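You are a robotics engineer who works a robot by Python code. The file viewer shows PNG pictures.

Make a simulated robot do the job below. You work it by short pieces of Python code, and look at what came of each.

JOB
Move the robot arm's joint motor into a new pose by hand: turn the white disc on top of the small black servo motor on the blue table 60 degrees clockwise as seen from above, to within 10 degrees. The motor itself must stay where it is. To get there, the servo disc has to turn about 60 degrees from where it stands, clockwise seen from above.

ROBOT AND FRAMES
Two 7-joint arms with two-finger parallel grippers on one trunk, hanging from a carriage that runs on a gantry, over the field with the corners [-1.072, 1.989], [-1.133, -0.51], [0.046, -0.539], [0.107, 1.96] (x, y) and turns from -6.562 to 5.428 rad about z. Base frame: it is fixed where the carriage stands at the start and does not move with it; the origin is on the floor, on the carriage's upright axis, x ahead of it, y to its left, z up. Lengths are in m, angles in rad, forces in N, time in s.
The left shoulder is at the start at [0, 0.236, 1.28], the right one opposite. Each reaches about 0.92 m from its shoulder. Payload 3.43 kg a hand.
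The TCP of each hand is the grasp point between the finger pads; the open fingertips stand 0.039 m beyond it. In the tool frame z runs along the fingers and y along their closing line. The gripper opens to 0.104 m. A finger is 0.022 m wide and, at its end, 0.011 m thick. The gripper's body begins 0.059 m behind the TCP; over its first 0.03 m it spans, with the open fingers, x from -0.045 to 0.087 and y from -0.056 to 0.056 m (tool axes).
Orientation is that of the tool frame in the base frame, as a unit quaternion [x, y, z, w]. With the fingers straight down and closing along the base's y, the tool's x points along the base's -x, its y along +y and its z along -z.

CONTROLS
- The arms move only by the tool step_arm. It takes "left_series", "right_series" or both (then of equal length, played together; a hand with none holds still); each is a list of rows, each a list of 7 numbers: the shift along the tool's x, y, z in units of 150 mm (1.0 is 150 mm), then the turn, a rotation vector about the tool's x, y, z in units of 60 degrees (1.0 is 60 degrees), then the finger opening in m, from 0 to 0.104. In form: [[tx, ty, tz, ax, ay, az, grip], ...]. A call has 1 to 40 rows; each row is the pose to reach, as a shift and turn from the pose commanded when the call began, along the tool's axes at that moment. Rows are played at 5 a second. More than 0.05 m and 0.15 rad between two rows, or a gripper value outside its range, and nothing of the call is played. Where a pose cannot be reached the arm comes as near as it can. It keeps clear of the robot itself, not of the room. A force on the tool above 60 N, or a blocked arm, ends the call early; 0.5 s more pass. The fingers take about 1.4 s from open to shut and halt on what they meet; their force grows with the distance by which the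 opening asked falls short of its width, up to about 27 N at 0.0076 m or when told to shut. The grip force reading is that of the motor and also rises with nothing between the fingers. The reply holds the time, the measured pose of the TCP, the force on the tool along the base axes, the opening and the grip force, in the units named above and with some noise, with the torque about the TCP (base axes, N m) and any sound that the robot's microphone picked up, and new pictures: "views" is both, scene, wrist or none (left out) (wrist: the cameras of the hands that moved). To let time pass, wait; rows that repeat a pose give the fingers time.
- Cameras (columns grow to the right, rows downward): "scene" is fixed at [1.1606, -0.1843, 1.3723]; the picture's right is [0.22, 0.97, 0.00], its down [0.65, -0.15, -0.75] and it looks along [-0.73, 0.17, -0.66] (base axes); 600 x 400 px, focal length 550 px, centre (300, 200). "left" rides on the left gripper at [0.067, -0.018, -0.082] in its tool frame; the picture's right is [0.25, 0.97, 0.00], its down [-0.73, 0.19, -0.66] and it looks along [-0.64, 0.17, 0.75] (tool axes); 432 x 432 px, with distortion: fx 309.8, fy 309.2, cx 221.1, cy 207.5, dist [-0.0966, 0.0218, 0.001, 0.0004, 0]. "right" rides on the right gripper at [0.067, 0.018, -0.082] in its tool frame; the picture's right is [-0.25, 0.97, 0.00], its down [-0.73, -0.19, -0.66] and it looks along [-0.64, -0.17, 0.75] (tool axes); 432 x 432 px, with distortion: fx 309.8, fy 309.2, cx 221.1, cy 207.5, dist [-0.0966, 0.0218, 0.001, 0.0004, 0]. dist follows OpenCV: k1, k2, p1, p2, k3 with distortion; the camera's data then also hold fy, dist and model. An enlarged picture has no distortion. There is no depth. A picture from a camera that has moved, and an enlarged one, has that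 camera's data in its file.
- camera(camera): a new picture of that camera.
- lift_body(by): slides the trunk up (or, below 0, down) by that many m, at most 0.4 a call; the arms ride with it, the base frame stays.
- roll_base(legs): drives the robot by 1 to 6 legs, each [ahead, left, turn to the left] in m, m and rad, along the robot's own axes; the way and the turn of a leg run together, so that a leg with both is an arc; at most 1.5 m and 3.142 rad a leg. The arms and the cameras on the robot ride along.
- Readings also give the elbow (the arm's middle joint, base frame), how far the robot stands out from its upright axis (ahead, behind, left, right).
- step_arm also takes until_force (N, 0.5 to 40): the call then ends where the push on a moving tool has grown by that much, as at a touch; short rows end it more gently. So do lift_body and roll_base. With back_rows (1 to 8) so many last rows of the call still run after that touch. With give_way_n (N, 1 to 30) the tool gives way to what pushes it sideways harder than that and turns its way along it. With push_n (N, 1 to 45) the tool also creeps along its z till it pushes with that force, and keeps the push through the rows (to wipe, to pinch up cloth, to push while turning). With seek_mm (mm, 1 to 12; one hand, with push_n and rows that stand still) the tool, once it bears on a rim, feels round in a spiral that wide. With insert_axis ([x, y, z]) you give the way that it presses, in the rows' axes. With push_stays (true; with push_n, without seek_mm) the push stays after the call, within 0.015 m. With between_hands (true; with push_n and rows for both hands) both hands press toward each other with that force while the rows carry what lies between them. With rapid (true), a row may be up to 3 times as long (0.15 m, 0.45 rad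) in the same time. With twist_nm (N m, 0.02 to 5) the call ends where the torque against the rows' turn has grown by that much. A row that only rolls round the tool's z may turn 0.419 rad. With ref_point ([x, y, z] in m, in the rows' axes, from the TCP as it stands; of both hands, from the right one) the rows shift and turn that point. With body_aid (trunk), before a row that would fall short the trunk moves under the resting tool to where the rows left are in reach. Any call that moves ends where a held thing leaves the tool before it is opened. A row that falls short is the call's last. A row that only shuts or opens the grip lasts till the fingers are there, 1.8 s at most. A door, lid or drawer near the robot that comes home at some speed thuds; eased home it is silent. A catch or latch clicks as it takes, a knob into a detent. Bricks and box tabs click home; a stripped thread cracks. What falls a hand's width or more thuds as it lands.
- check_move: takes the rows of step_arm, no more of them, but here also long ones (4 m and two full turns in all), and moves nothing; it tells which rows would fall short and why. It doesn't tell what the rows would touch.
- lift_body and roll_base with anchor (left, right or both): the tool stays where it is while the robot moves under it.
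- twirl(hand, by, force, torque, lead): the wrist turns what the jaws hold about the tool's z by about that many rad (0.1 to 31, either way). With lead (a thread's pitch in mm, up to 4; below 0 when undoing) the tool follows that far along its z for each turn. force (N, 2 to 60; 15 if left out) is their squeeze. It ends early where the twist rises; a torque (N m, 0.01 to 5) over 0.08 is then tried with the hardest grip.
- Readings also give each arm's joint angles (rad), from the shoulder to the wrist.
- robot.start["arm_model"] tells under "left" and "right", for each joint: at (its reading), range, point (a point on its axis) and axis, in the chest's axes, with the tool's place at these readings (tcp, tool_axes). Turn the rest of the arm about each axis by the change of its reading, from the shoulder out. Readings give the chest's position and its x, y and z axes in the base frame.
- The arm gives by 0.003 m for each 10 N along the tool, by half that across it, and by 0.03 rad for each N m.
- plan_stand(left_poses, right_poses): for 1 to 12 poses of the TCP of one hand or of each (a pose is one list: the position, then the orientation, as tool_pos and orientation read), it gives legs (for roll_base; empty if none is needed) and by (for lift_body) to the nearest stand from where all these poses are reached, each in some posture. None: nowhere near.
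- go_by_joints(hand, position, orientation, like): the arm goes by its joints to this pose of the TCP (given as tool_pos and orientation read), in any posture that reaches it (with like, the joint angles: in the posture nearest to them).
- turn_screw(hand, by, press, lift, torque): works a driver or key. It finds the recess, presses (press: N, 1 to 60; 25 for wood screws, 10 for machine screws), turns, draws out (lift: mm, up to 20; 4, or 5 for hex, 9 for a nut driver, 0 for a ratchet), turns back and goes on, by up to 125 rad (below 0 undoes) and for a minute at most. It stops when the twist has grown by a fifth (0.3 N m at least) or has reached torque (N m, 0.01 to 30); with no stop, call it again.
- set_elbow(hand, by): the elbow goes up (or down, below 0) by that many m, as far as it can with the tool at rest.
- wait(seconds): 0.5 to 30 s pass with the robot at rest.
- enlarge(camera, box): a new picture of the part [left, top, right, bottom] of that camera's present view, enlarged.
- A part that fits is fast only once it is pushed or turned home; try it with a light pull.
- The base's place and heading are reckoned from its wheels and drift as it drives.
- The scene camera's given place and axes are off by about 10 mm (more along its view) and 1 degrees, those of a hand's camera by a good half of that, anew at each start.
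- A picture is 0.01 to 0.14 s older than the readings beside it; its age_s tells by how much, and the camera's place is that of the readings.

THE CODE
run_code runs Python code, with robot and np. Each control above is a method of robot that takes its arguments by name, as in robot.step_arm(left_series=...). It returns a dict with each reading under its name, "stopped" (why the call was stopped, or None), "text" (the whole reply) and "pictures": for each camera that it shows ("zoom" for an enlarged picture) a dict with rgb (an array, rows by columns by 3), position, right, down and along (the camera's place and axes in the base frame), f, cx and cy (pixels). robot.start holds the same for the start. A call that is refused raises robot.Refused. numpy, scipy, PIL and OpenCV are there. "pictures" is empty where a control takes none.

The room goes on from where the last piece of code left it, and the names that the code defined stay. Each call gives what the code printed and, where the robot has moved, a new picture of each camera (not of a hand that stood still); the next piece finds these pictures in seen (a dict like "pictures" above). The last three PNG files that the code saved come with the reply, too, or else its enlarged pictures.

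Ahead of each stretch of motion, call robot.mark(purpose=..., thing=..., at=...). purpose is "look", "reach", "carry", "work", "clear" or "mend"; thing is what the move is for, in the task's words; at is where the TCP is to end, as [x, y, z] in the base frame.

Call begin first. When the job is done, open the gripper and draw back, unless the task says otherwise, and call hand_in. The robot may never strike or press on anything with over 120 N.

Request:
begin()

```text
The code runs in /workdir/runs/start0.
time: 0.0
left_tool_pos: [0.5251, 0.1728, 1.0111]
left_orientation: [0.0, 1.0, 0.0, -0.001]
left_contact_force: [-0.8, -0.5, 0.1]
left_ft_torque: [0.01, -0.02, -0.01]
left_finger_gap: 0.1041
left_grip_force: 0.0
left_joint angles: [-0.12, 0.105, 1.018, 0.939, 1.847, 2.861, 1.967]
left_elbow: [0.1782, 0.2121, 1.0804]
right_tool_pos: [0.4161, -0.2298, 0.9957]
right_orientation: [0.0, 1.0, 0.0, 0.0]
right_contact_force: [-0.3, -0.3, 1.0]
right_ft_torque: [-0.02, 0.02, -0.03]
right_finger_gap: 0.1039
right_grip_force: 0.1
right_joint angles: [-0.012, -0.531, 1.408, 1.183, 1.847, 2.861, 1.859]
right_elbow: [0.0652, -0.2364, 1.0653]
trunk travel left (down, up): [-0.293, 0.347]
robot x, y, heading: [0.0035, 0.0038, -0.003]
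stands out: [0.585, 0.156, 0.315, 0.308]
chest position: [0.0002, -0.001, 1.2806]
chest axes: [[1.0, 0.0, 0.0], [0.0, 1.0, 0.0], [0.0, 0.0, 1.0]]
at 0 s; pictures: scene, right, left
```

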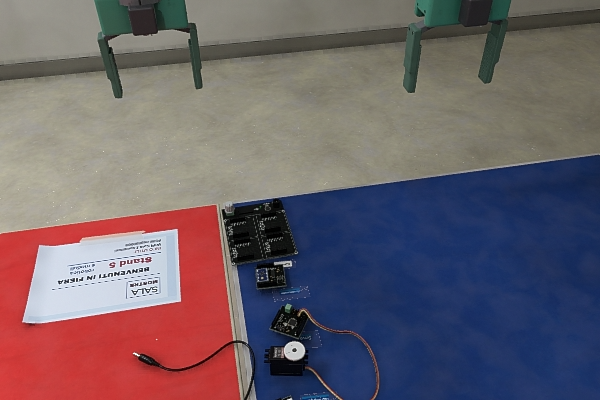

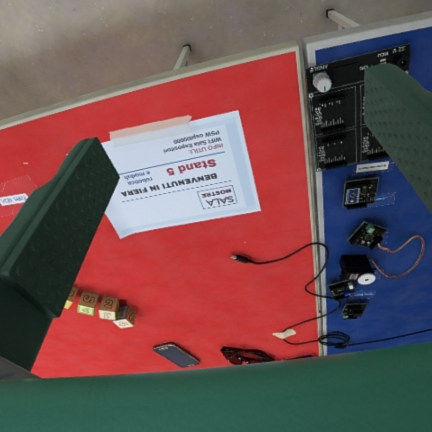

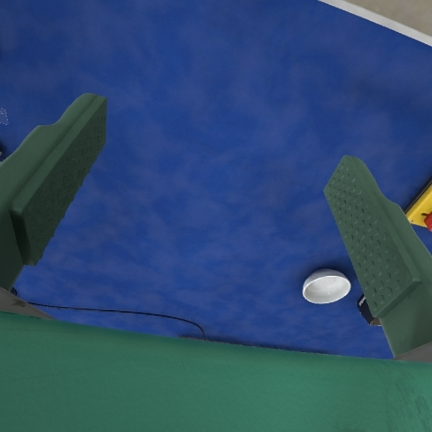

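```python
from PIL import Image
import json
print(robot.start.keys())
for k,p in robot.start['pictures'].items():
    print(k,{a:b for a,b in p.items() if a!='rgb'})
z1=robot.enlarge(camera='scene',box=[250,325,340,385])['pictures']['zoom']
print({a:b for a,b in z1.items() if a!='rgb'}, z1['rgb'].shape)
Image.fromarray(z1['rgb']).save('z1.png')
z2=robot.enlarge(camera='right',box=[322,235,394,307])['pictures']['zoom']
print({a:b for a,b in z2.items() if a!='rgb'}, z2['rgb'].shape)
Image.fromarray(z2['rgb']).save('z2.png')
z3=robot.enlarge(camera='scene',box=[190,250,415,400])['pictures']['zoom']
Image.fromarray(z3['rgb']).save('z3.png')
print(robot.start['arm_model'])
```

```text
dict_keys(['stopped', 'text', 'time', 'left_tool_pos', 'left_orientation', 'left_contact_force', 'left_ft_torque', 'left_finger_gap', 'left_grip_force', 'left_joint angles', 'left_elbow', 'right_tool_pos', 'right_orientation', 'right_contact_force', 'right_ft_torque', 'right_finger_gap', 'right_grip_force', 'right_joint angles', 'right_elbow', 'trunk travel left (down, up)', 'robot x, y, heading', 'stands out', 'chest position', 'chest axes', 'pictures', 'arm_model'])
scene {'position': array([ 1.1606, -0.1843,  1.3723]), 'right': array([0.2224, 0.975 , 0.    ]), 'down': array([ 0.6463, -0.1474, -0.7487]), 'along': array([-0.73  ,  0.1665, -0.6629]), 'f': 549.5, 'cx': 300.0, 'cy': 200.0, 'age_s': 0.075}
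right {'position': array([ 0.3494, -0.2119,  1.0766]), 'right': array([ 2.531e-01,  9.674e-01, -2.000e-04]), 'down': array([ 0.7294, -0.1907,  0.657 ]), 'along': array([ 0.6356, -0.1664, -0.7539]), 'f': 309.8, 'cx': 221.1, 'cy': 207.5, 'fy': 309.2, 'dist': array([-0.0966,  0.0218,  0.001 ,  0.0004,  0.    ]), 'model': 'radial', 'age_s': 0.027}
left {'position': array([0.4572, 0.1548, 1.093 ]), 'right': array([-2.530e-01,  9.674e-01, -3.000e-04]), 'down': array([0.7305, 0.1913, 0.6556]), 'along': array([ 0.6344,  0.1657, -0.7551]), 'f': 309.8, 'cx': 221.1, 'cy': 207.5, 'fy': 309.2, 'dist': array([-0.0966,  0.0218,  0.001 ,  0.0004,  0.    ]), 'model': 'radial', 'age_s': 0.025}
{'position': array([ 1.1606, -0.1843,  1.3723]), 'right': array([0.2224, 0.975 , 0.    ]), 'down': array([ 0.6463, -0.1474, -0.7487]), 'along': array([-0.73  ,  0.1665, -0.6629]), 'f': 3663.3, 'cx': 333.3, 'cy': -833.3, 'age_s': 0.075} (400, 600, 3)
{'position': array([ 0.3494, -0.2119,  1.0766]), 'right': array([ 2.531e-01,  9.674e-01, -2.000e-04]), 'down': array([ 0.7294, -0.1907,  0.657 ]), 'along': array([ 0.6356, -0.1664, -0.7539]), 'f': 1723.5, 'cx': -567.6, 'cy': -149.2, 'age_s': 0.027} (432, 432, 3)
{'left': {'at': [-0.12025, 0.10524, 1.01665, 0.93829, 1.84691, 2.8599, 1.96734], 'range': [[-1.8675, 1.8675], [-1.15192, 2.16421], [-0.45379, 1.65806], [0.03491, 2.56563], [-2.86234, 2.86234], [-2.86234, 2.86234], [-3.00197, 3.00197]], 'point': [[0.0, 0.2359, 0.1028], [0.0, 0.2359, 0.0], [0.0169, 0.2339, -0.1608], [0.1776, 0.2144, -0.1972], [0.3008, 0.1995, -0.1736], [0.5251, 0.1724, -0.0532], [0.5251, 0.1724, -0.1232]], 'axis': [[0.0, 0.0, 1.0], [-0.12, -0.9928, 0.0], [-0.12, -0.9928, 0.0], [-0.12, -0.9928, 0.0], [-0.8762, 0.106, -0.4701], [-0.7987, 0.3344, 0.5002], [0.0, 0.0, 1.0]], 'slides': [False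, False, False, False, False, False, False], 'tcp': [0.5251, 0.1724, -0.2677], 'tool_axes': [[-1.0, 0.0001, 0.0], [0.0001, 1.0, 0.0], [0.0, 0.0, -1.0]]}, 'right': {'at': [-0.01169, -0.53093, 1.40866, 1.18281, 1.84691, 2.8599, 1.8586], 'range': [[-1.8675, 1.8675], [-1.15192, 2.16421], [-0.45379, 1.65806], [0.03491, 2.56563], [-2.86234, 2.86234], [-2.86234, 2.86234], [-3.00197, 3.00197]], 'point': [[0.0, -0.2359, 0.1028], [0.0, -0.2359, 0.0], [-0.0819, -0.2369, -0.1394], [0.0665, -0.2351, -0.2139], [0.1905, -0.2337, -0.1903], [0.4165, -0.231, -0.0699], [0.4165, -0.231, -0.1399]], 'axis': [[0.0, 0.0, -1.0], [0.0118, -0.9999, 0.0], [0.0118, -0.9999, 0.0], [0.0118, -0.9999, 0.0], [0.8825, 0.0104, 0.4702], [0.8304, 0.2459, -0.5001], [0.0001, 0.0, -1.0]], 'slides': [False, False, False, False, False, False, False], 'tcp': [0.4165, -0.231, -0.2844], 'tool_axes': [[-1.0, -0.0001, -0.0001], [-0.0001, 1.0, 0.0], [0.0001, 0.0, -1.0]]}}
at 0 s; pictures: z1.png, z2.png, z3.png
```

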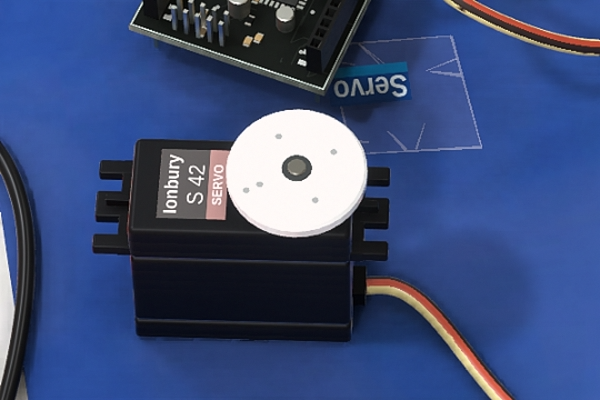

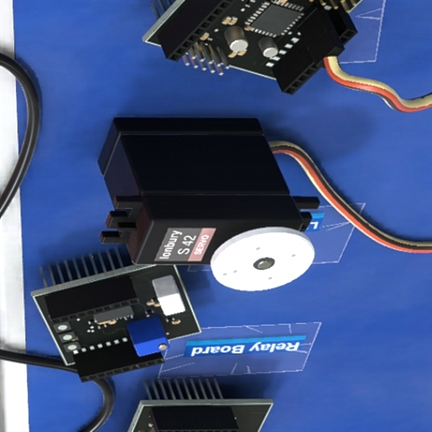

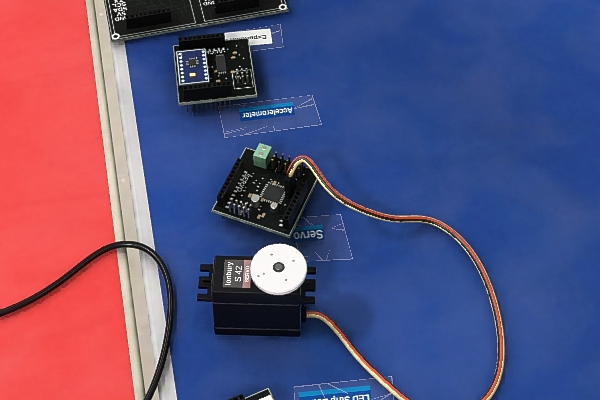

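```python
def ray(p,u,v):
    if 'dist' in p and p.get('dist') is not None:
        import cv2
        K=np.array([[p['f'],0,p['cx']],[0,p['fy'],p['cy']],[0,0,1]])
        x,y=cv2.undistortPoints(np.array([[[u,v]]],float),K,np.array(p['dist']))[0,0]
    else:
        x,y=(u-p['cx'])/p['f'],(v-p['cy'])/p['f']
    d=np.array(p['along'])+x*np.array(p['right'])+y*np.array(p['down'])
    return np.array(p['position']),d/np.linalg.norm(d)
def tri(*rs):
    A=np.zeros((3,3));b=np.zeros(3)
    for o,d in rs:
        M=np.eye(3)-np.outer(d,d);A+=M;b+=M@o
    X=np.linalg.solve(A,b)
    return X,[float(np.linalg.norm(np.cross(X-o,d))) for o,d in rs]
def onz(p,u,v,z):
    o,d=ray(p,u,v);return o+d*(z-o[2])/d[2]
np.set_printoptions(precision=4,suppress=True)
C,e=tri(ray(z1,296,167),ray(z2,265,263));print('centre',C,e)
for nm,a,b in [('sticker far', (161,149),(172,228)),('stk near',(156,218),(159,260)),('flange tip', (101,161),(110,210))]:
    print(nm,tri(ray(z1,*a),ray(z2,*b)))
for uv in [(227,170),(367,170),(296,110),(296,230)]:
    print(onz(z1,*uv,C[2]))
for uv in [(211,265),(315,258)]:
    print(onz(z2,*uv,C[2]))
z4=robot.enlarge(camera='right',box=[290,180,432,350])['pictures']['zoom']
Image.fromarray(z4['rgb']).resize((864,864),Image.LANCZOS).save('z4.png')
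z5=robot.enlarge(camera='scene',box=[262,338,322,378])['pictures']['zoom']
Image.fromarray(z5['rgb']).resize((1200,800),Image.LANCZOS).save('z5.png')
z6=robot.enlarge(camera='right',box=[335,245,380,290])['pictures']['zoom']
Image.fromarray(z6['rgb']).resize((864,864),Image.LANCZOS).save('z6.png')
for z in (z4,z5,z6): print({a:b for a,b in z.items() if a!='rgb'})
```

```text
centre [ 0.7884 -0.0993  0.7946] [0.00756763000772986, 0.007567630007729807]
sticker far (array([ 0.7754, -0.1219,  0.7883]), [0.007556721757552095, 0.0075567217575521085])
stk near (array([ 0.7896, -0.1254,  0.7884]), [0.007746306044287017, 0.007746306044287061])
flange tip (array([ 0.7721, -0.1346,  0.7822]), [0.005667278833107043, 0.005667278833107042])
[ 0.7882 -0.1192  0.7946]
[ 0.7939 -0.0944  0.7946]
[ 0.7786 -0.1042  0.7946]
[ 0.8031 -0.1096  0.7946]
[ 0.7871 -0.1055  0.7946]
[ 0.791  -0.0782  0.7946]
{'position': array([ 0.3494, -0.2119,  1.0766]), 'right': array([ 0.2531,  0.9674, -0.0002]), 'down': array([ 0.7294, -0.1907,  0.657 ]), 'along': array([ 0.6356, -0.1664, -0.7539]), 'f': 741.6, 'cx': -135.2, 'cy': 69.2, 'age_s': 0.027}
{'position': array([ 1.1606, -0.1843,  1.3723]), 'right': array([0.2224, 0.975 , 0.    ]), 'down': array([ 0.6463, -0.1474, -0.7487]), 'along': array([-0.73  ,  0.1665, -0.6629]), 'f': 5495.0, 'cx': 380.0, 'cy': -1380.0, 'age_s': 0.075}
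{'position': array([ 0.3494, -0.2119,  1.0766]), 'right': array([ 0.2531,  0.9674, -0.0002]), 'down': array([ 0.7294, -0.1907,  0.657 ]), 'along': array([ 0.6356, -0.1664, -0.7539]), 'f': 2764.0, 'cx': -1030.5, 'cy': -333.6, 'age_s': 0.027}
at 0 s; pictures: z4.png, z5.png, z6.png
```

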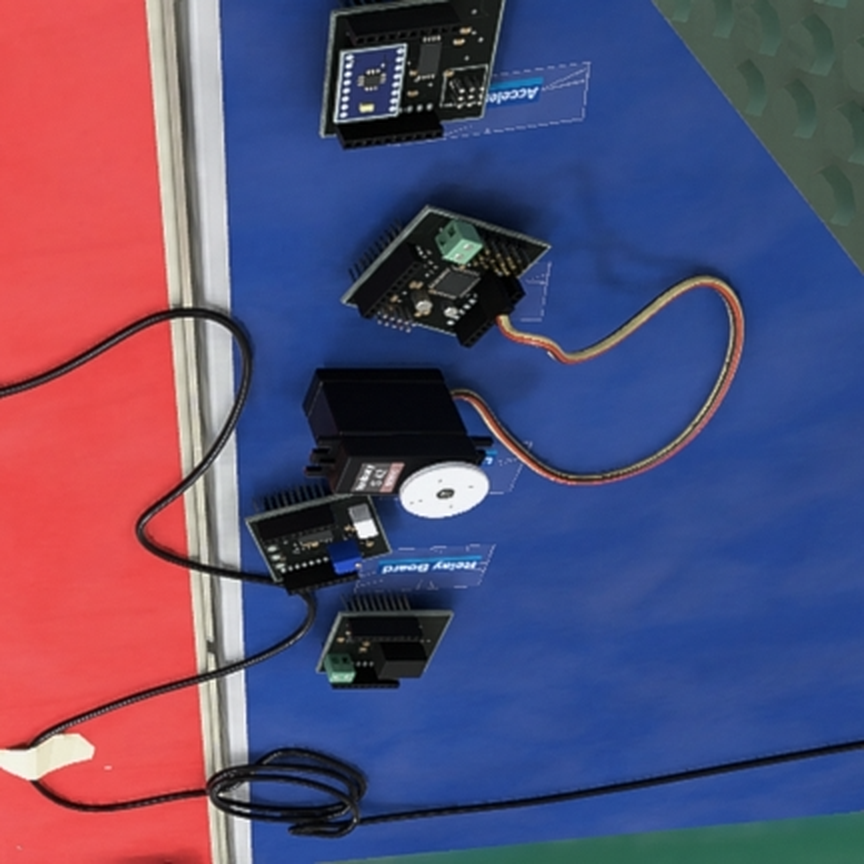

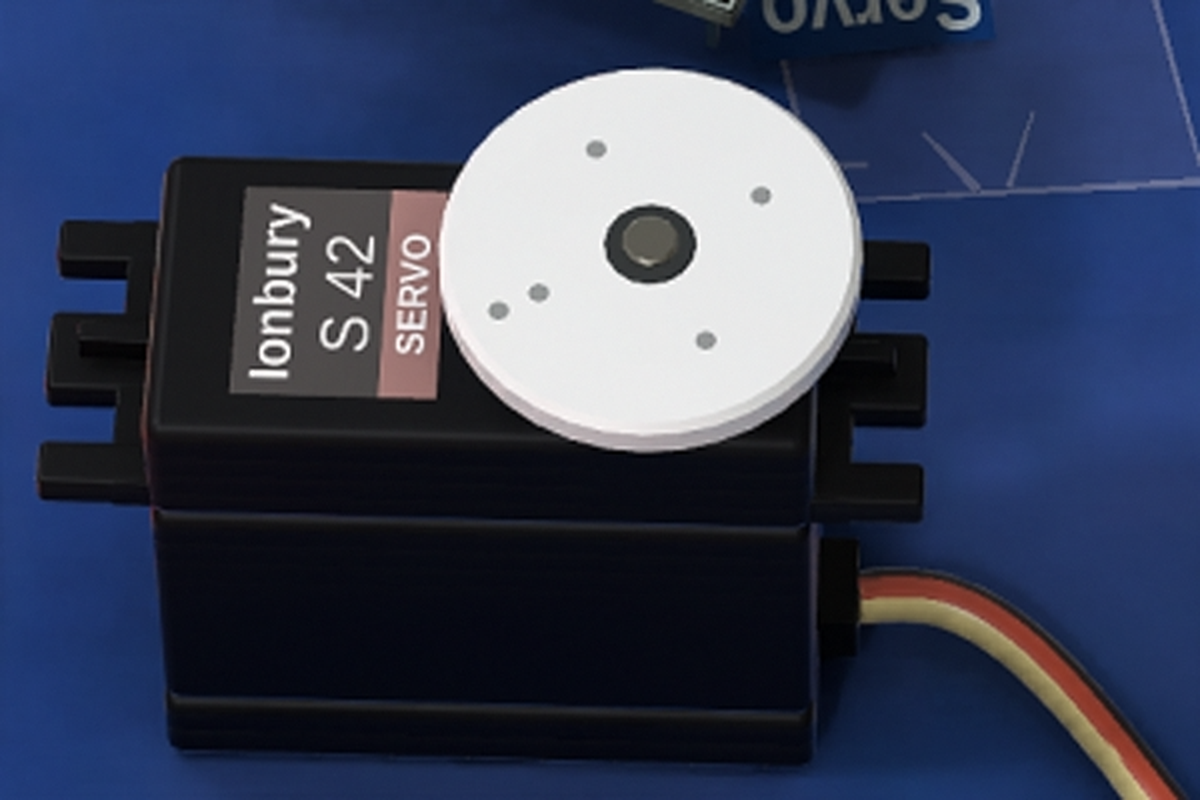

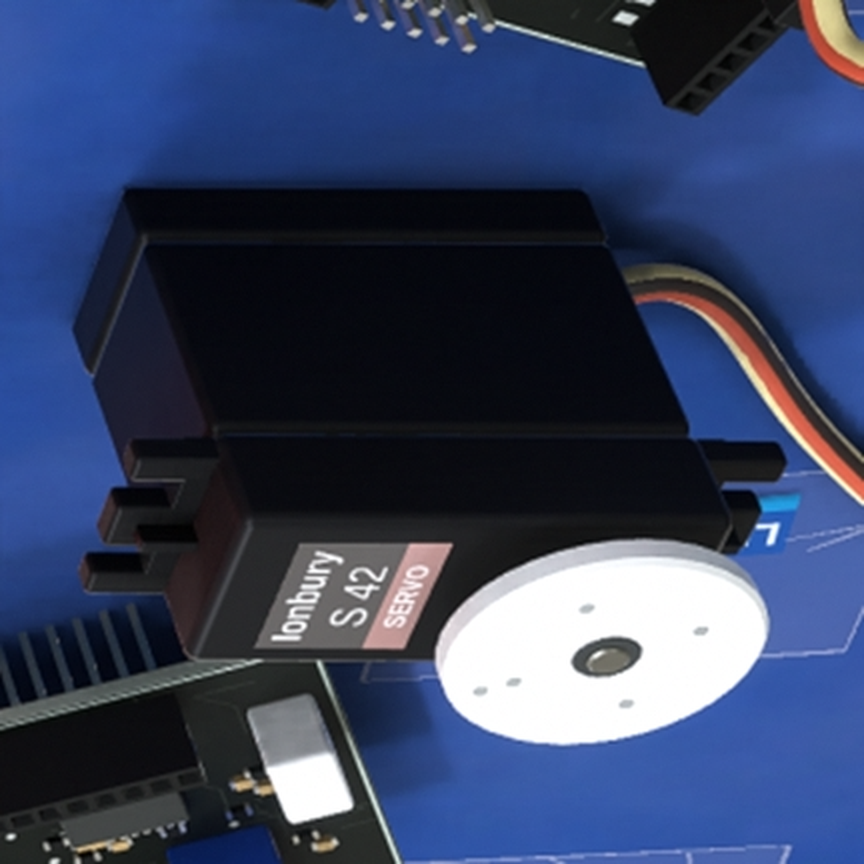

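```python
g1=robot.enlarge(camera='scene',box=[70,0,235,110])['pictures']['zoom']
g2=robot.enlarge(camera='scene',box=[375,0,540,110])['pictures']['zoom']
Image.fromarray(g1['rgb']).resize((1200,800),Image.LANCZOS).save('g1.png')
Image.fromarray(g2['rgb']).resize((1200,800),Image.LANCZOS).save('g2.png')
r0=robot.camera(camera='right')['pictures']['right']
l0=robot.camera(camera='left')['pictures']['left']
s0=robot.camera(camera='scene')['pictures']['scene']
Image.fromarray(np.hstack([r0['rgb'],l0['rgb']])).resize((1728,864),Image.LANCZOS).save('g3.png')
```

```text
at 0 s; pictures: g1.png, g2.png, g3.png
```

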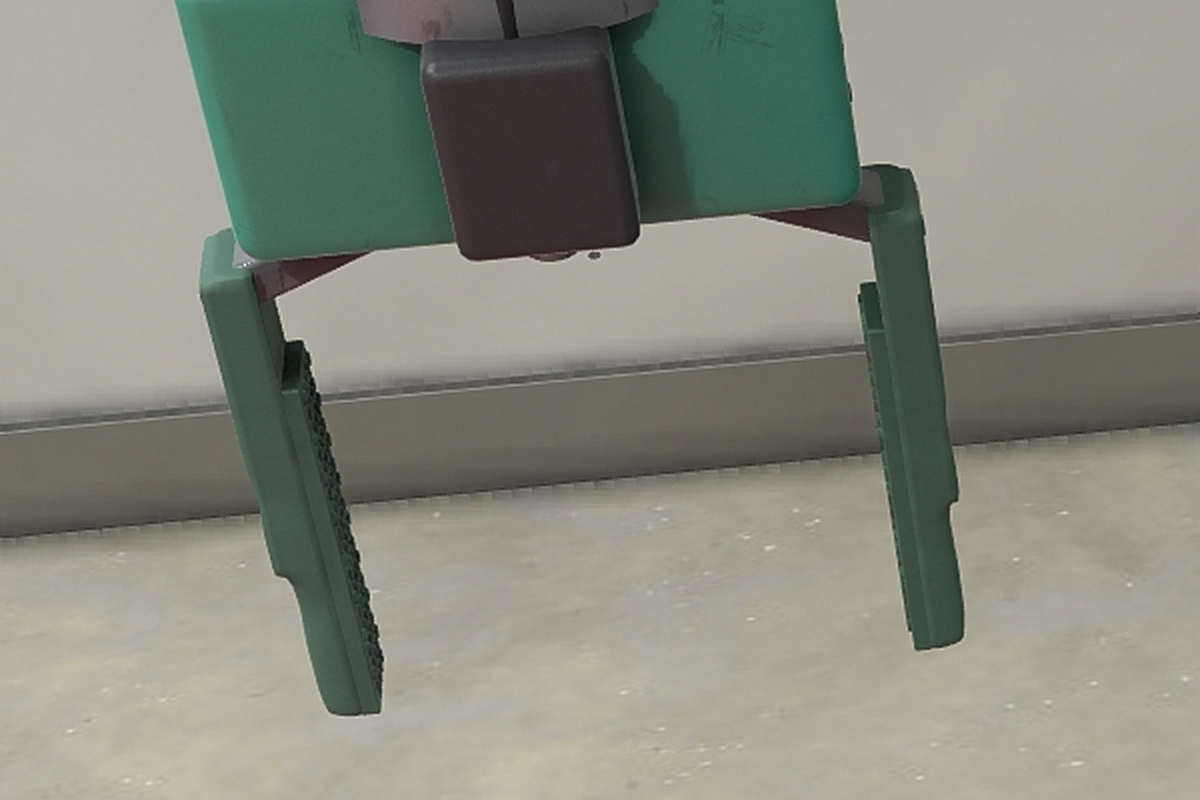

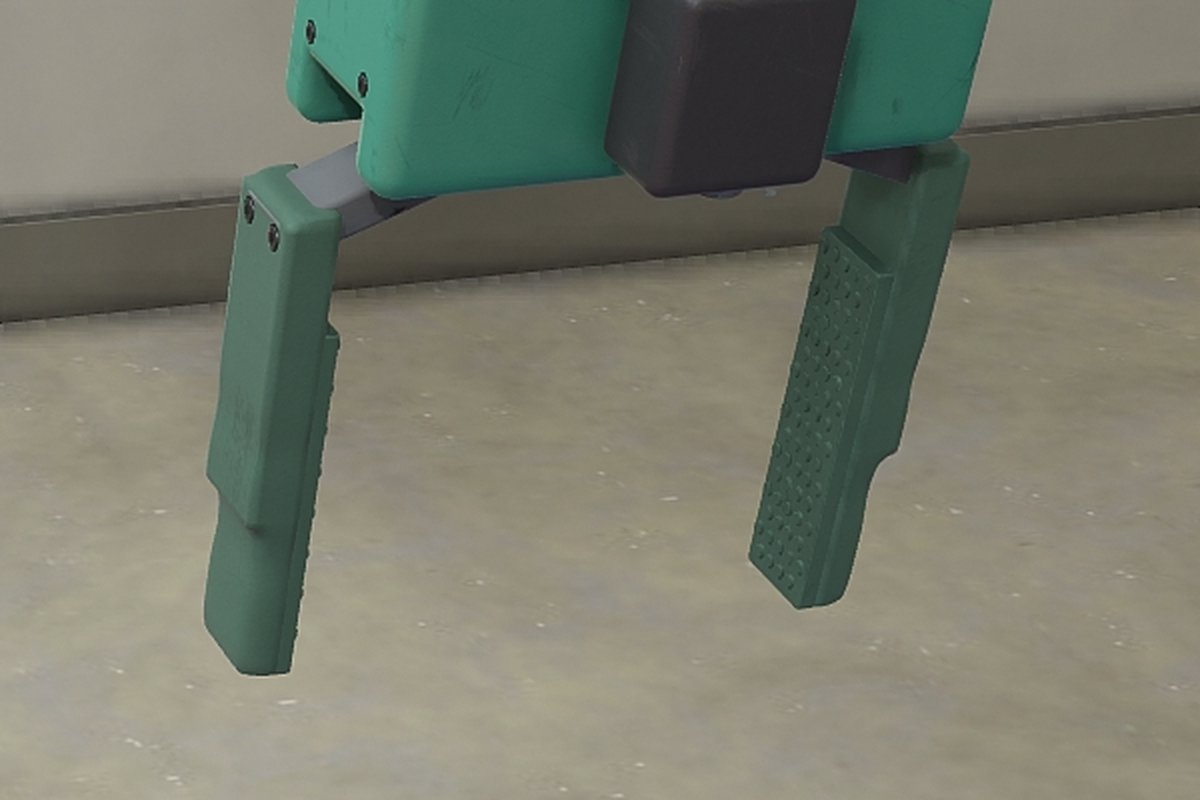

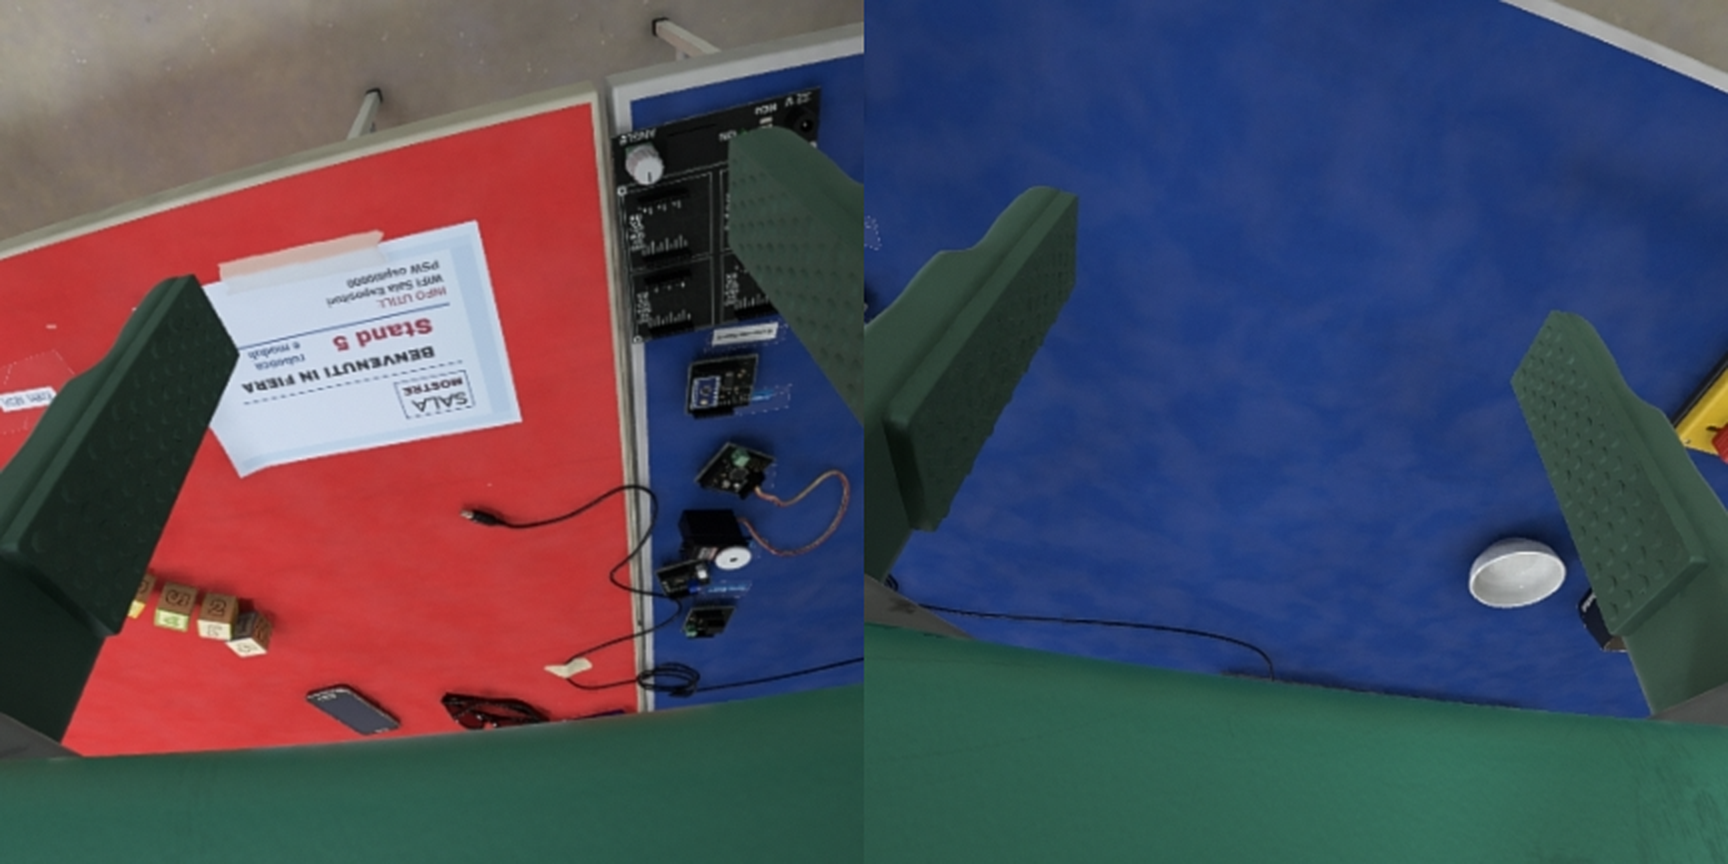

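```python
from scipy.spatial.transform import Rotation as Rot
from scipy.optimize import least_squares
AM=robot.start['arm_model']
def fk(side,q,full=False):
    m=AM[side];R=np.eye(3);t=np.zeros(3);pts=[]
    for i in range(7):
        a=np.array(m['axis'][i]);a=a/np.linalg.norm(a);p=np.array(m['point'][i])
        pts.append(R@p+t)
        Ri=Rot.from_rotvec(a*(q[i]-m['at'][i])).as_matrix()
        t=t+R@(p-Ri@p);R=R@Ri
    P=R@np.array(m['tcp'])+t;Rt=R@np.array(m['tool_axes']).T
    return (P,Rt,pts) if full else (P,Rt)
# servo axis direction from top edges
a=onz(z5,155/2,428/2,0.788);b=onz(z5,810/2,440/2,0.788);print(a,b,np.degrees(np.arctan2(*(b-a)[[1,0]])),np.linalg.norm(b-a))
a=onz(z6,218/2,431/2,0.778);b=onz(z6,688/2,433/2,0.778);print(a,b,np.degrees(np.arctan2(*(b-a)[[1,0]])),np.linalg.norm(b-a))
def frame(z,x):
    z=np.array(z,float);z/=np.linalg.norm(z);x=np.array(x,float);x=x-z*(x@z);x/=np.linalg.norm(x)
    return np.column_stack([x,np.cross(z,x),z])
def pose(P,R): return [float(v) for v in P]+[float(v) for v in Rot.from_matrix(R).as_quat()]
ang=np.radians(76.5);U=np.array([np.cos(ang),np.sin(ang),0]);W=np.array([U[1],-U[0],0]);Z=np.array([0,0,1.])
C=np.array([0.788,-0.098,0.794])
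def hold_pose(el):
    z=U*np.cos(el)-Z*np.sin(el);R=frame(z,Z)
    tip=C-U*0.015;tip[2]=0.768
    return tip-0.039*z,R
def turn_pose(az,tilt):
    d=np.array([np.cos(az),np.sin(az),0]);z=d*np.sin(tilt)-Z*np.cos(tilt);R=frame(z,-d)
    return C-0.035*z,R
for el in (25,35,45):
  for tilt in (0,15,30):
    for az0 in (-13.5,-103.5):
        lp=[pose(*turn_pose(np.radians(az0+d),np.radians(tilt))) for d in (30,0,-30)]
        try:
            r=robot.plan_stand(left_poses=lp,right_poses=[pose(*hold_pose(np.radians(el)))]);print(el,tilt,az0,r['text'][:200])
        except Exception as e: print(el,tilt,az0,e)
```

```text
[ 0.7923 -0.1378  0.788 ] [ 0.8019 -0.0994  0.788 ] 75.95903399802705 0.039576504074685284
[ 0.7732 -0.1187  0.778 ] [ 0.7838 -0.0793  0.778 ] 74.96275071149827 0.04080381876335965
25 0 -13.5 legs: None
by: None
25 0 -103.5 legs: None
by: None
25 15 -13.5 legs: None
by: None
25 15 -103.5 legs: None
by: None
25 30 -13.5 legs: None
by: None
25 30 -103.5 legs: None
by: None
35 0 -13.5 legs: None
by: None
35 0 -103.5 legs: None
by: None
35 15 -13.5 legs: None
by: None
35 15 -103.5 legs: None
by: None
35 30 -13.5 legs: None
by: None
35 30 -103.5 legs: None
by: None
45 0 -13.5 legs: None
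by: None
45 0 -103.5 legs: None
by: None
45 15 -13.5 legs: None
by: None
45 15 -103.5 legs: None
by: None
45 30 -13.5 legs: None
by: None
45 30 -103.5 legs: None
by: None
at 0 s; pictures: scene
```

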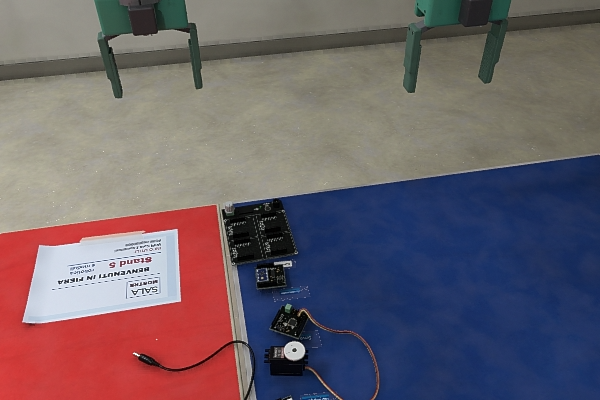

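```python
import time
for el in (25,35,45,60):
    t=time.time();r=robot.plan_stand(right_poses=[pose(*hold_pose(np.radians(el)))]);print('R',el,r['legs'],r['by'],round(time.time()-t,1))
for tilt in (0,15,30,45):
    for az0 in (-13.5,-103.5):
        lp=[pose(*turn_pose(np.radians(az0+d),np.radians(tilt))) for d in (30,0,-30)]
        r=robot.plan_stand(left_poses=lp);print('L',tilt,az0,r['legs'],r['by'])
print(r)
```

```text
R 25 [[0.0566, 0.0078, 0.0], [0.0, 0.0, 1.047]] -0.2 0.2
R 35 [[0.0552, -0.0489, 0.0], [0.0, 0.0, 1.047]] -0.1 0.2
R 45 [[0.0566, 0.0078, 0.0], [0.0, 0.0, 1.047]] -0.1 0.3
R 60 [[0.0566, 0.0078, 0.0], [0.0, 0.0, 1.047]] -0.1 0.2
L 0 -13.5 [[0.0546, -0.0708, 0.0], [0.0, 0.0, -1.047]] -0.1
L 0 -103.5 [[0.0546, -0.0708, 0.0], [0.0, 0.0, -1.047]] -0.1
L 15 -13.5 [[0.0552, -0.0489, 0.0], [0.0, 0.0, -1.047]] 0.0
L 15 -103.5 [[0.0547, -0.0672, 0.0], [0.0, 0.0, -1.047]] -0.2
L 30 -13.5 [[0.0533, -0.1238, 0.0], [0.0, 0.0, -0.524]] -0.1
L 30 -103.5 [[0.0552, -0.0489, 0.0], [0.0, 0.0, -1.047]] -0.2
L 45 -13.5 [[0.0546, -0.0708, 0.0], [0.0, 0.0, -0.524]] -0.1
L 45 -103.5 [[0.0552, -0.0489, 0.0], [0.0, 0.0, -1.047]] -0.2
{'stopped': None, 'text': 'legs: [[0.0552, -0.0489, 0.0], [0.0, 0.0, -1.047]]\nby: -0.2', 'legs': [[0.0552, -0.0489, 0.0], [0.0, 0.0, -1.047]], 'by': -0.2, 'pictures': {}}
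at 0 s; pictures: scene
```

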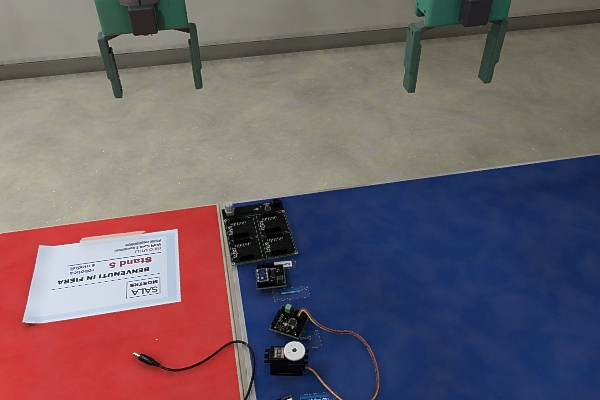

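```python
def zoom(cam,box,name,scale=2):
    z=robot.enlarge(camera=cam,box=box)['pictures']['zoom']
    im=Image.fromarray(z['rgb'])
    if name: im.resize((im.width*scale,im.height*scale),Image.LANCZOS).save(name)
    return z
fa=zoom('right',[70,120,142,192],None);fb=zoom('right',[340,55,412,127],None)
Image.fromarray(np.hstack([fa['rgb'],fb['rgb']])).resize((1728,864),Image.LANCZOS).save('f1.png')
pa=zoom('right',[100,20,340,260],'f2.png')
pb=zoom('scene',[10,180,280,360],'f3.png')
rp=[pose(*turn_pose(np.radians(-14.5+d),0)) for d in (30,0,-30)]
print(robot.plan_stand(right_poses=rp)['text'])
def ik(side,P,R,base,hz,q0):
    Rb=Rot.from_euler('z',base[2]).as_matrix();o=np.array([base[0],base[1],hz])
    Pc=Rb.T@(P-o);Rc=Rb.T@R;rg=np.array(AM[side]['range'])
    def f(q):
        p,r=fk(side,q);return np.r_[(p-Pc)*100,Rot.from_matrix(r@Rc.T).as_rotvec()*30,(q-q0)*0.02]
    s=least_squares(f,np.clip(q0,rg[:,0]+1e-3,rg[:,1]-1e-3),bounds=(rg[:,0],rg[:,1]))
    return s.x,np.linalg.norm(s.fun[:6])
for th in (30,40,45,50,60):
    q=np.array(AM['right']['at'])
    for d in (30,-30):
        q,e=ik('right',*turn_pose(np.radians(-14.5+d),0),(0.05,0.01,np.radians(th)),1.28,q);print(th,d,q.round(2),round(e,4))
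```

```text
legs: [[0.0566, 0.0078, 0.0], [0.0, 0.0, 1.047]]
by: -0.1
30 30 [0.37 0.63 0.37 0.53 2.55 1.86 2.43] 0.0001
30 -30 [ 0.41  0.77 -0.23  1.23  2.28  2.36  3.  ] 8.0701
40 30 [0.57 0.38 0.58 0.65 2.5  1.96 2.35] 0.0001
40 -30 [ 0.61  0.68 -0.23  1.34  2.25  2.39  3.  ] 5.8352
45 30 [0.68 0.28 0.65 0.71 2.48 2.   2.31] 0.0001
45 -30 [ 0.71  0.64 -0.23  1.4   2.24  2.39  3.  ] 4.8005
50 30 [0.79 0.19 0.71 0.76 2.46 2.03 2.27] 0.0001
50 -30 [ 0.82  0.59 -0.23  1.45  2.25  2.39  3.  ] 3.8209
60 30 [1.03 0.06 0.79 0.83 2.44 2.07 2.19] 0.0
60 -30 [ 1.04  0.51 -0.23  1.54  2.26  2.37  3.  ] 2.0076
at 0 s; pictures: scene, f1.png, f2.png, f3.png
```

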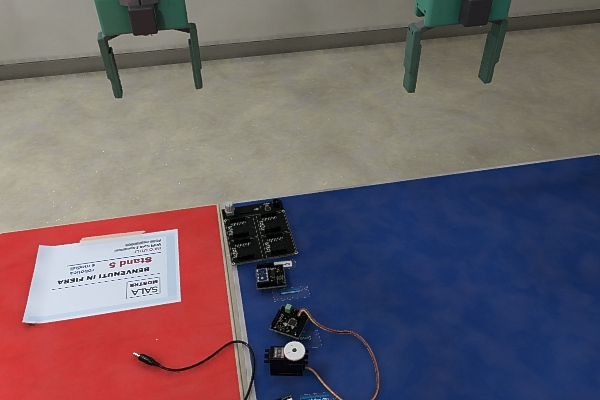

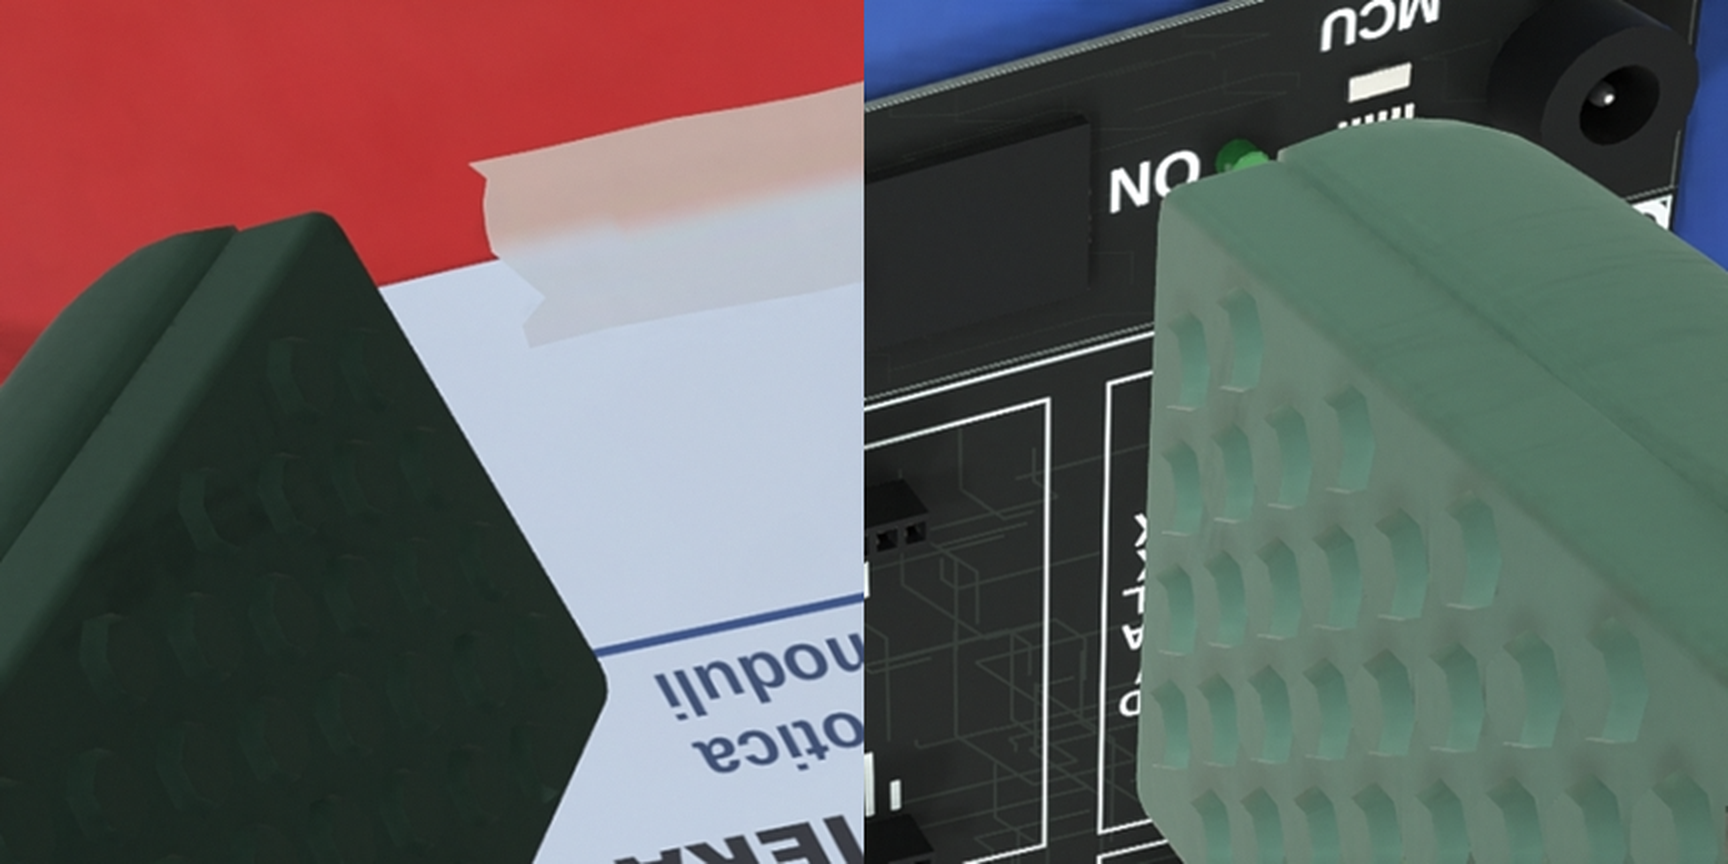

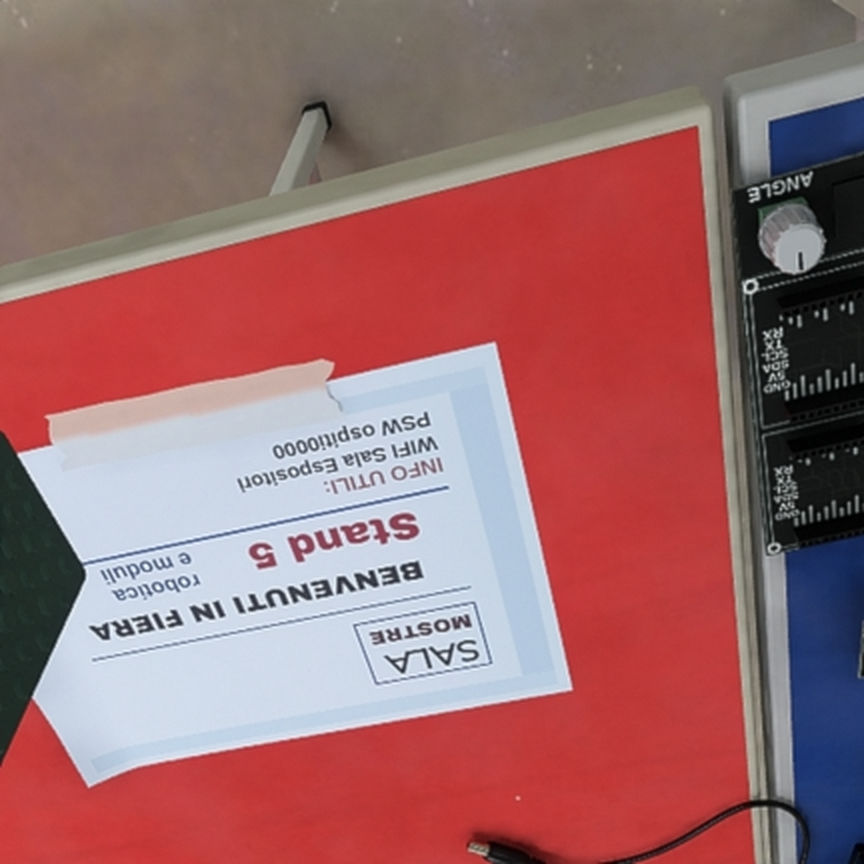

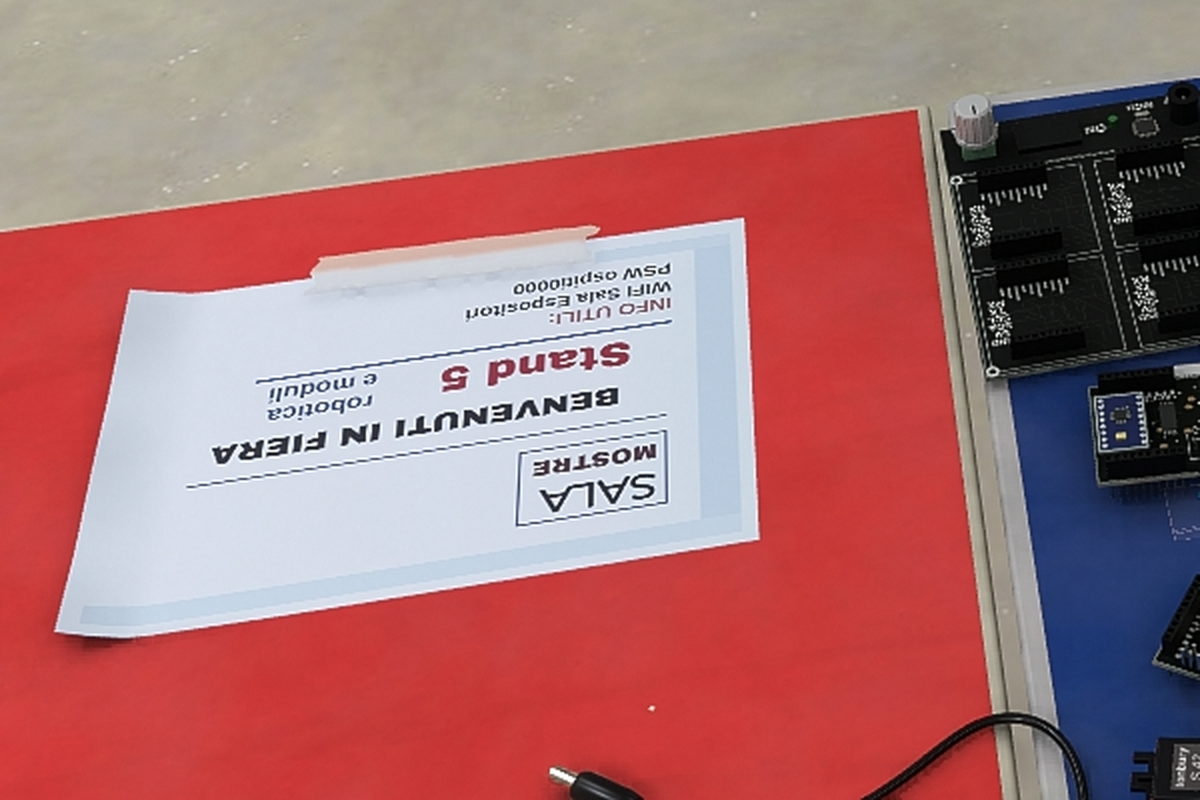

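```python
S=robot.start
def tool(r,side='right'): return np.array(r[side+'_tool_pos']),Rot.from_quat(r[side+'_orientation']).as_matrix()
def nrm(p,u,v,s=1):
    u=(u+0.5)/s;v=(v+0.5)/s
    return np.array([(u-p['cx'])/p['f'],(v-p['cy'])/p['f']])
def campose(p):
    R=np.column_stack([p['right'],p['down'],p['along']]);return np.array(p['position']),Rot.from_matrix(R).as_matrix()
PR,RR=tool(S);PL,RL=tool(S,'left')
cr=campose(S['pictures']['right']);cs=campose(S['pictures']['scene'])
Mt=RR.T@(cr[0]-PR);MR=RR.T@cr[1];print(Mt,MR)
def proj(c,d,X):
    o=c[0]+c[1]@d[:3];R=c[1]@Rot.from_rotvec(d[3:]).as_matrix();x=R.T@(X-o);return x[:2]/x[2]
pairs={'C':(nrm(z5,651,243,2),nrm(z6,607,657,2)),
 'd1':(nrm(z5,498,311,2),nrm(z6,480,691,2)),'d2':(nrm(z5,539,293,2),nrm(z6,514,682,2)),'d3':(nrm(z5,761,195,2),nrm(z6,701,631,2)),
 'd4':(nrm(z5,596,149,2),nrm(z6,587,608,2)),'d5':(nrm(z5,706,340,2),nrm(z6,626,704,2)),
 's1':(nrm(z5,246,186,2),nrm(z6,299,543,2)),'s2':(nrm(z5,230,392,2),nrm(z6,255,647,2)),'s3':(nrm(z5,436,399,2),nrm(z6,411,649,2)),
 'p1':(nrm(pb,744,218,2),nrm(pa,495,342,2)),'p2':(nrm(pb,759,540,2),nrm(pa,572,690,2)),'p3':(nrm(pb,55,631,2),nrm(pa,89,787,2)),
 'red':(nrm(pb,917,110,2),nrm(pa,698,126,2)),'dot':(nrm(pb,652,708,2),nrm(pa,518,798,2)),
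 'h1':(nrm(pb,956,181,2),nrm(pa,751,287,2)),'h2':(nrm(pb,992,371,2),nrm(pa,773,548,2)),
 'l1':(nrm(pb,187,487,2),nrm(pa,92,660,2)),'l2':(nrm(pb,516,526,2),nrm(pa,376,684,2))}
names=list(pairs)
tipsR=[((0.011,-0.052,0.039),nrm(fa,331,207,2)),((-0.011,-0.052,0.039),nrm(fa,614,688,2)),((0.011,0.052,0.039),nrm(fb,1160-864,190,2)),((-0.011,0.052,0.039),nrm(fb,1137-864,808,2))]
tipsS=[(PR+RR@np.array([-0.011,-0.052,0.039]),nrm(g1,381,713,2)),(PR+RR@np.array([-0.011,0.052,0.039]),nrm(g1,914,650,2)),
 (PL+RL@np.array([-0.011,-0.052,0.039]),nrm(g2,290,673,2)),(PL+RL@np.array([-0.011,0.052,0.039]),nrm(g2,797,609,2)),(PL+RL@np.array([0.011,0.052,0.039]),nrm(g2,749,558,2))]
flat=['p1','p2','red','dot','l1','l2']
def res(x):
    ds,dr=x[:6],x[6:12];X=dict(zip(names,x[12:].reshape(-1,3)));r=[]
    for n in names:
        r+=list((proj(cs,ds,X[n])-pairs[n][0])/0.0005)+list((proj(cr,dr,X[n])-pairs[n][1])/0.001)
    for t,m in tipsR: r+=list((proj(cr,dr,PR+RR@np.array(t))-m)/0.005)
    for t,m in tipsS: r+=list((proj(cs,ds,t)-m)/0.001)
    zs=np.array([X[n][2] for n in flat]);r+=list((zs-zs.mean())/0.0007)
    r+=list(ds[:3]/0.008)+list(ds[3:]/0.012)+list(dr[:3]/0.004)+list(dr[3:]/0.007)
    return np.array(r)
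x0=np.r_[np.zeros(12),np.tile([0.7,-0.2,0.76],len(names))]
s=least_squares(res,x0);print(s.cost,s.x[:6],s.x[6:12])
cov=np.linalg.inv(s.jac.T@s.jac);print(np.sqrt(np.diag(cov))[:15])
X0=dict(zip(names,s.x[12:].reshape(-1,3)))
for n in names: print(n,X0[n])
print(s.fun.round(1));ba0=s.x.copy()
```

```text
[ 0.0667  0.0179 -0.0809] [[-0.2531 -0.7294 -0.6356]
 [ 0.9674 -0.1907 -0.1664]
 [ 0.0002 -0.657   0.7539]]
15.634840087914741 [ 0.0061  0.0051  0.0069  0.0072 -0.0114  0.0034] [-0.0013  0.0041  0.0152 -0.0019 -0.0162 -0.0004]
[0.0034 0.0029 0.0013 0.0037 0.0038 0.0016 0.0006 0.0007 0.0005 0.0043
 0.0027 0.0035 0.0011 0.0012 0.0016]
C [ 0.7876 -0.108   0.7939]
d1 [ 0.7901 -0.1179  0.7938]
d2 [ 0.7895 -0.1153  0.7938]
d3 [ 0.7858 -0.1008  0.7939]
d4 [ 0.7804 -0.1099  0.7938]
d5 [ 0.7949 -0.1062  0.7939]
s1 [ 0.7743 -0.1306  0.7879]
s2 [ 0.7882 -0.1341  0.7879]
s3 [ 0.7915 -0.122   0.7881]
p1 [ 0.4985 -0.2388  0.7516]
p2 [ 0.6473 -0.2419  0.7516]
p3 [ 0.6422 -0.4501  0.7606]
red [ 0.4534 -0.1717  0.7513]
dot [ 0.7038 -0.2763  0.7519]
h1 [ 0.5001 -0.1618  0.755 ]
h2 [ 0.5958 -0.1611  0.7551]
l1 [ 0.5842 -0.4211  0.7517]
l2 [ 0.6244 -0.3169  0.7517]
[-0.   0.   0.  -0.  -0.   0.   0.  -0.  -0.   0.   0.  -0.   0.1 -0.
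 -0.1  0.   0.  -0.  -0.   0.  -0.   0.   0.  -0.  -0.2  0.1  0.3 -0.
 -0.1  0.   0.1 -0.   0.5 -0.2 -0.8  0.1 -0.  -0.   0.   0.  -0.3  0.
  0.3 -0.1  0.1  0.1 -0.2  0.1  0.1 -0.3 -0.1  0.1 -0.1  0.1  0.2 -0.2
  0.4 -0.1 -0.3  0.1 -0.2  0.1  0.2 -0.   0.   0.1 -0.  -0.  -0.   0.
  0.  -0.   0.1 -0.3  0.7  0.5  0.  -0.4 -0.2  0.4  0.1 -0.3 -1.1 -0.
  1.1  0.4 -0.1  0.6 -0.9 -0.1 -0.  -0.  -0.4  0.3  0.1  0.   0.8  0.6
  0.9  0.6 -0.9  0.3 -0.3  1.   3.8 -0.3 -2.3 -0.1]
at 0 s; pictures: none, as the robot has not moved
```

```python
robot.mark(purpose='reach',thing='white disc on the servo motor',at=[0.51,0.135,0.996])
r1=robot.roll_base(legs=[[0.045,-0.018,0.785]]);print(r1['text'])
```

```text
time: 2.7
left_tool_pos: [0.3018, 0.4925, 1.0134]
left_orientation: [-0.378, 0.926, 0.0, 0.0]
left_contact_force: [-1.0, -0.2, -0.2]
left_ft_torque: [0.04, -0.02, -0.02]
left_finger_gap: 0.1041
left_grip_force: 0.0
left_joint angles: [-0.12, 0.105, 1.016, 0.939, 1.847, 2.861, 1.967]
left_elbow: [0.0246, 0.2795, 1.0823]
right_tool_pos: [0.5065, 0.1276, 0.9958]
right_orientation: [-0.378, 0.926, 0.0, 0.0]
right_contact_force: [0.1, 0.1, -1.0]
right_ft_torque: [-0.03, 0.02, -0.03]
right_finger_gap: 0.1039
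right_grip_force: 0.0
right_joint angles: [-0.012, -0.531, 1.408, 1.183, 1.847, 2.861, 1.859]
right_elbow: [0.2596, -0.118, 1.0673]
trunk travel left (down, up): [-0.293, 0.347]
robot x, y, heading: [0.0501, 0.0005, 0.777]
stands out: [0.586, 0.156, 0.315, 0.308]
chest position: [0.0476, 0.0015, 1.2796]
chest axes: [[0.714, 0.7001, 0.0001], [-0.7001, 0.714, 0.0001], [0.0, -0.0001, 1.0]]
at 3 s; pictures: scene, right, left
```

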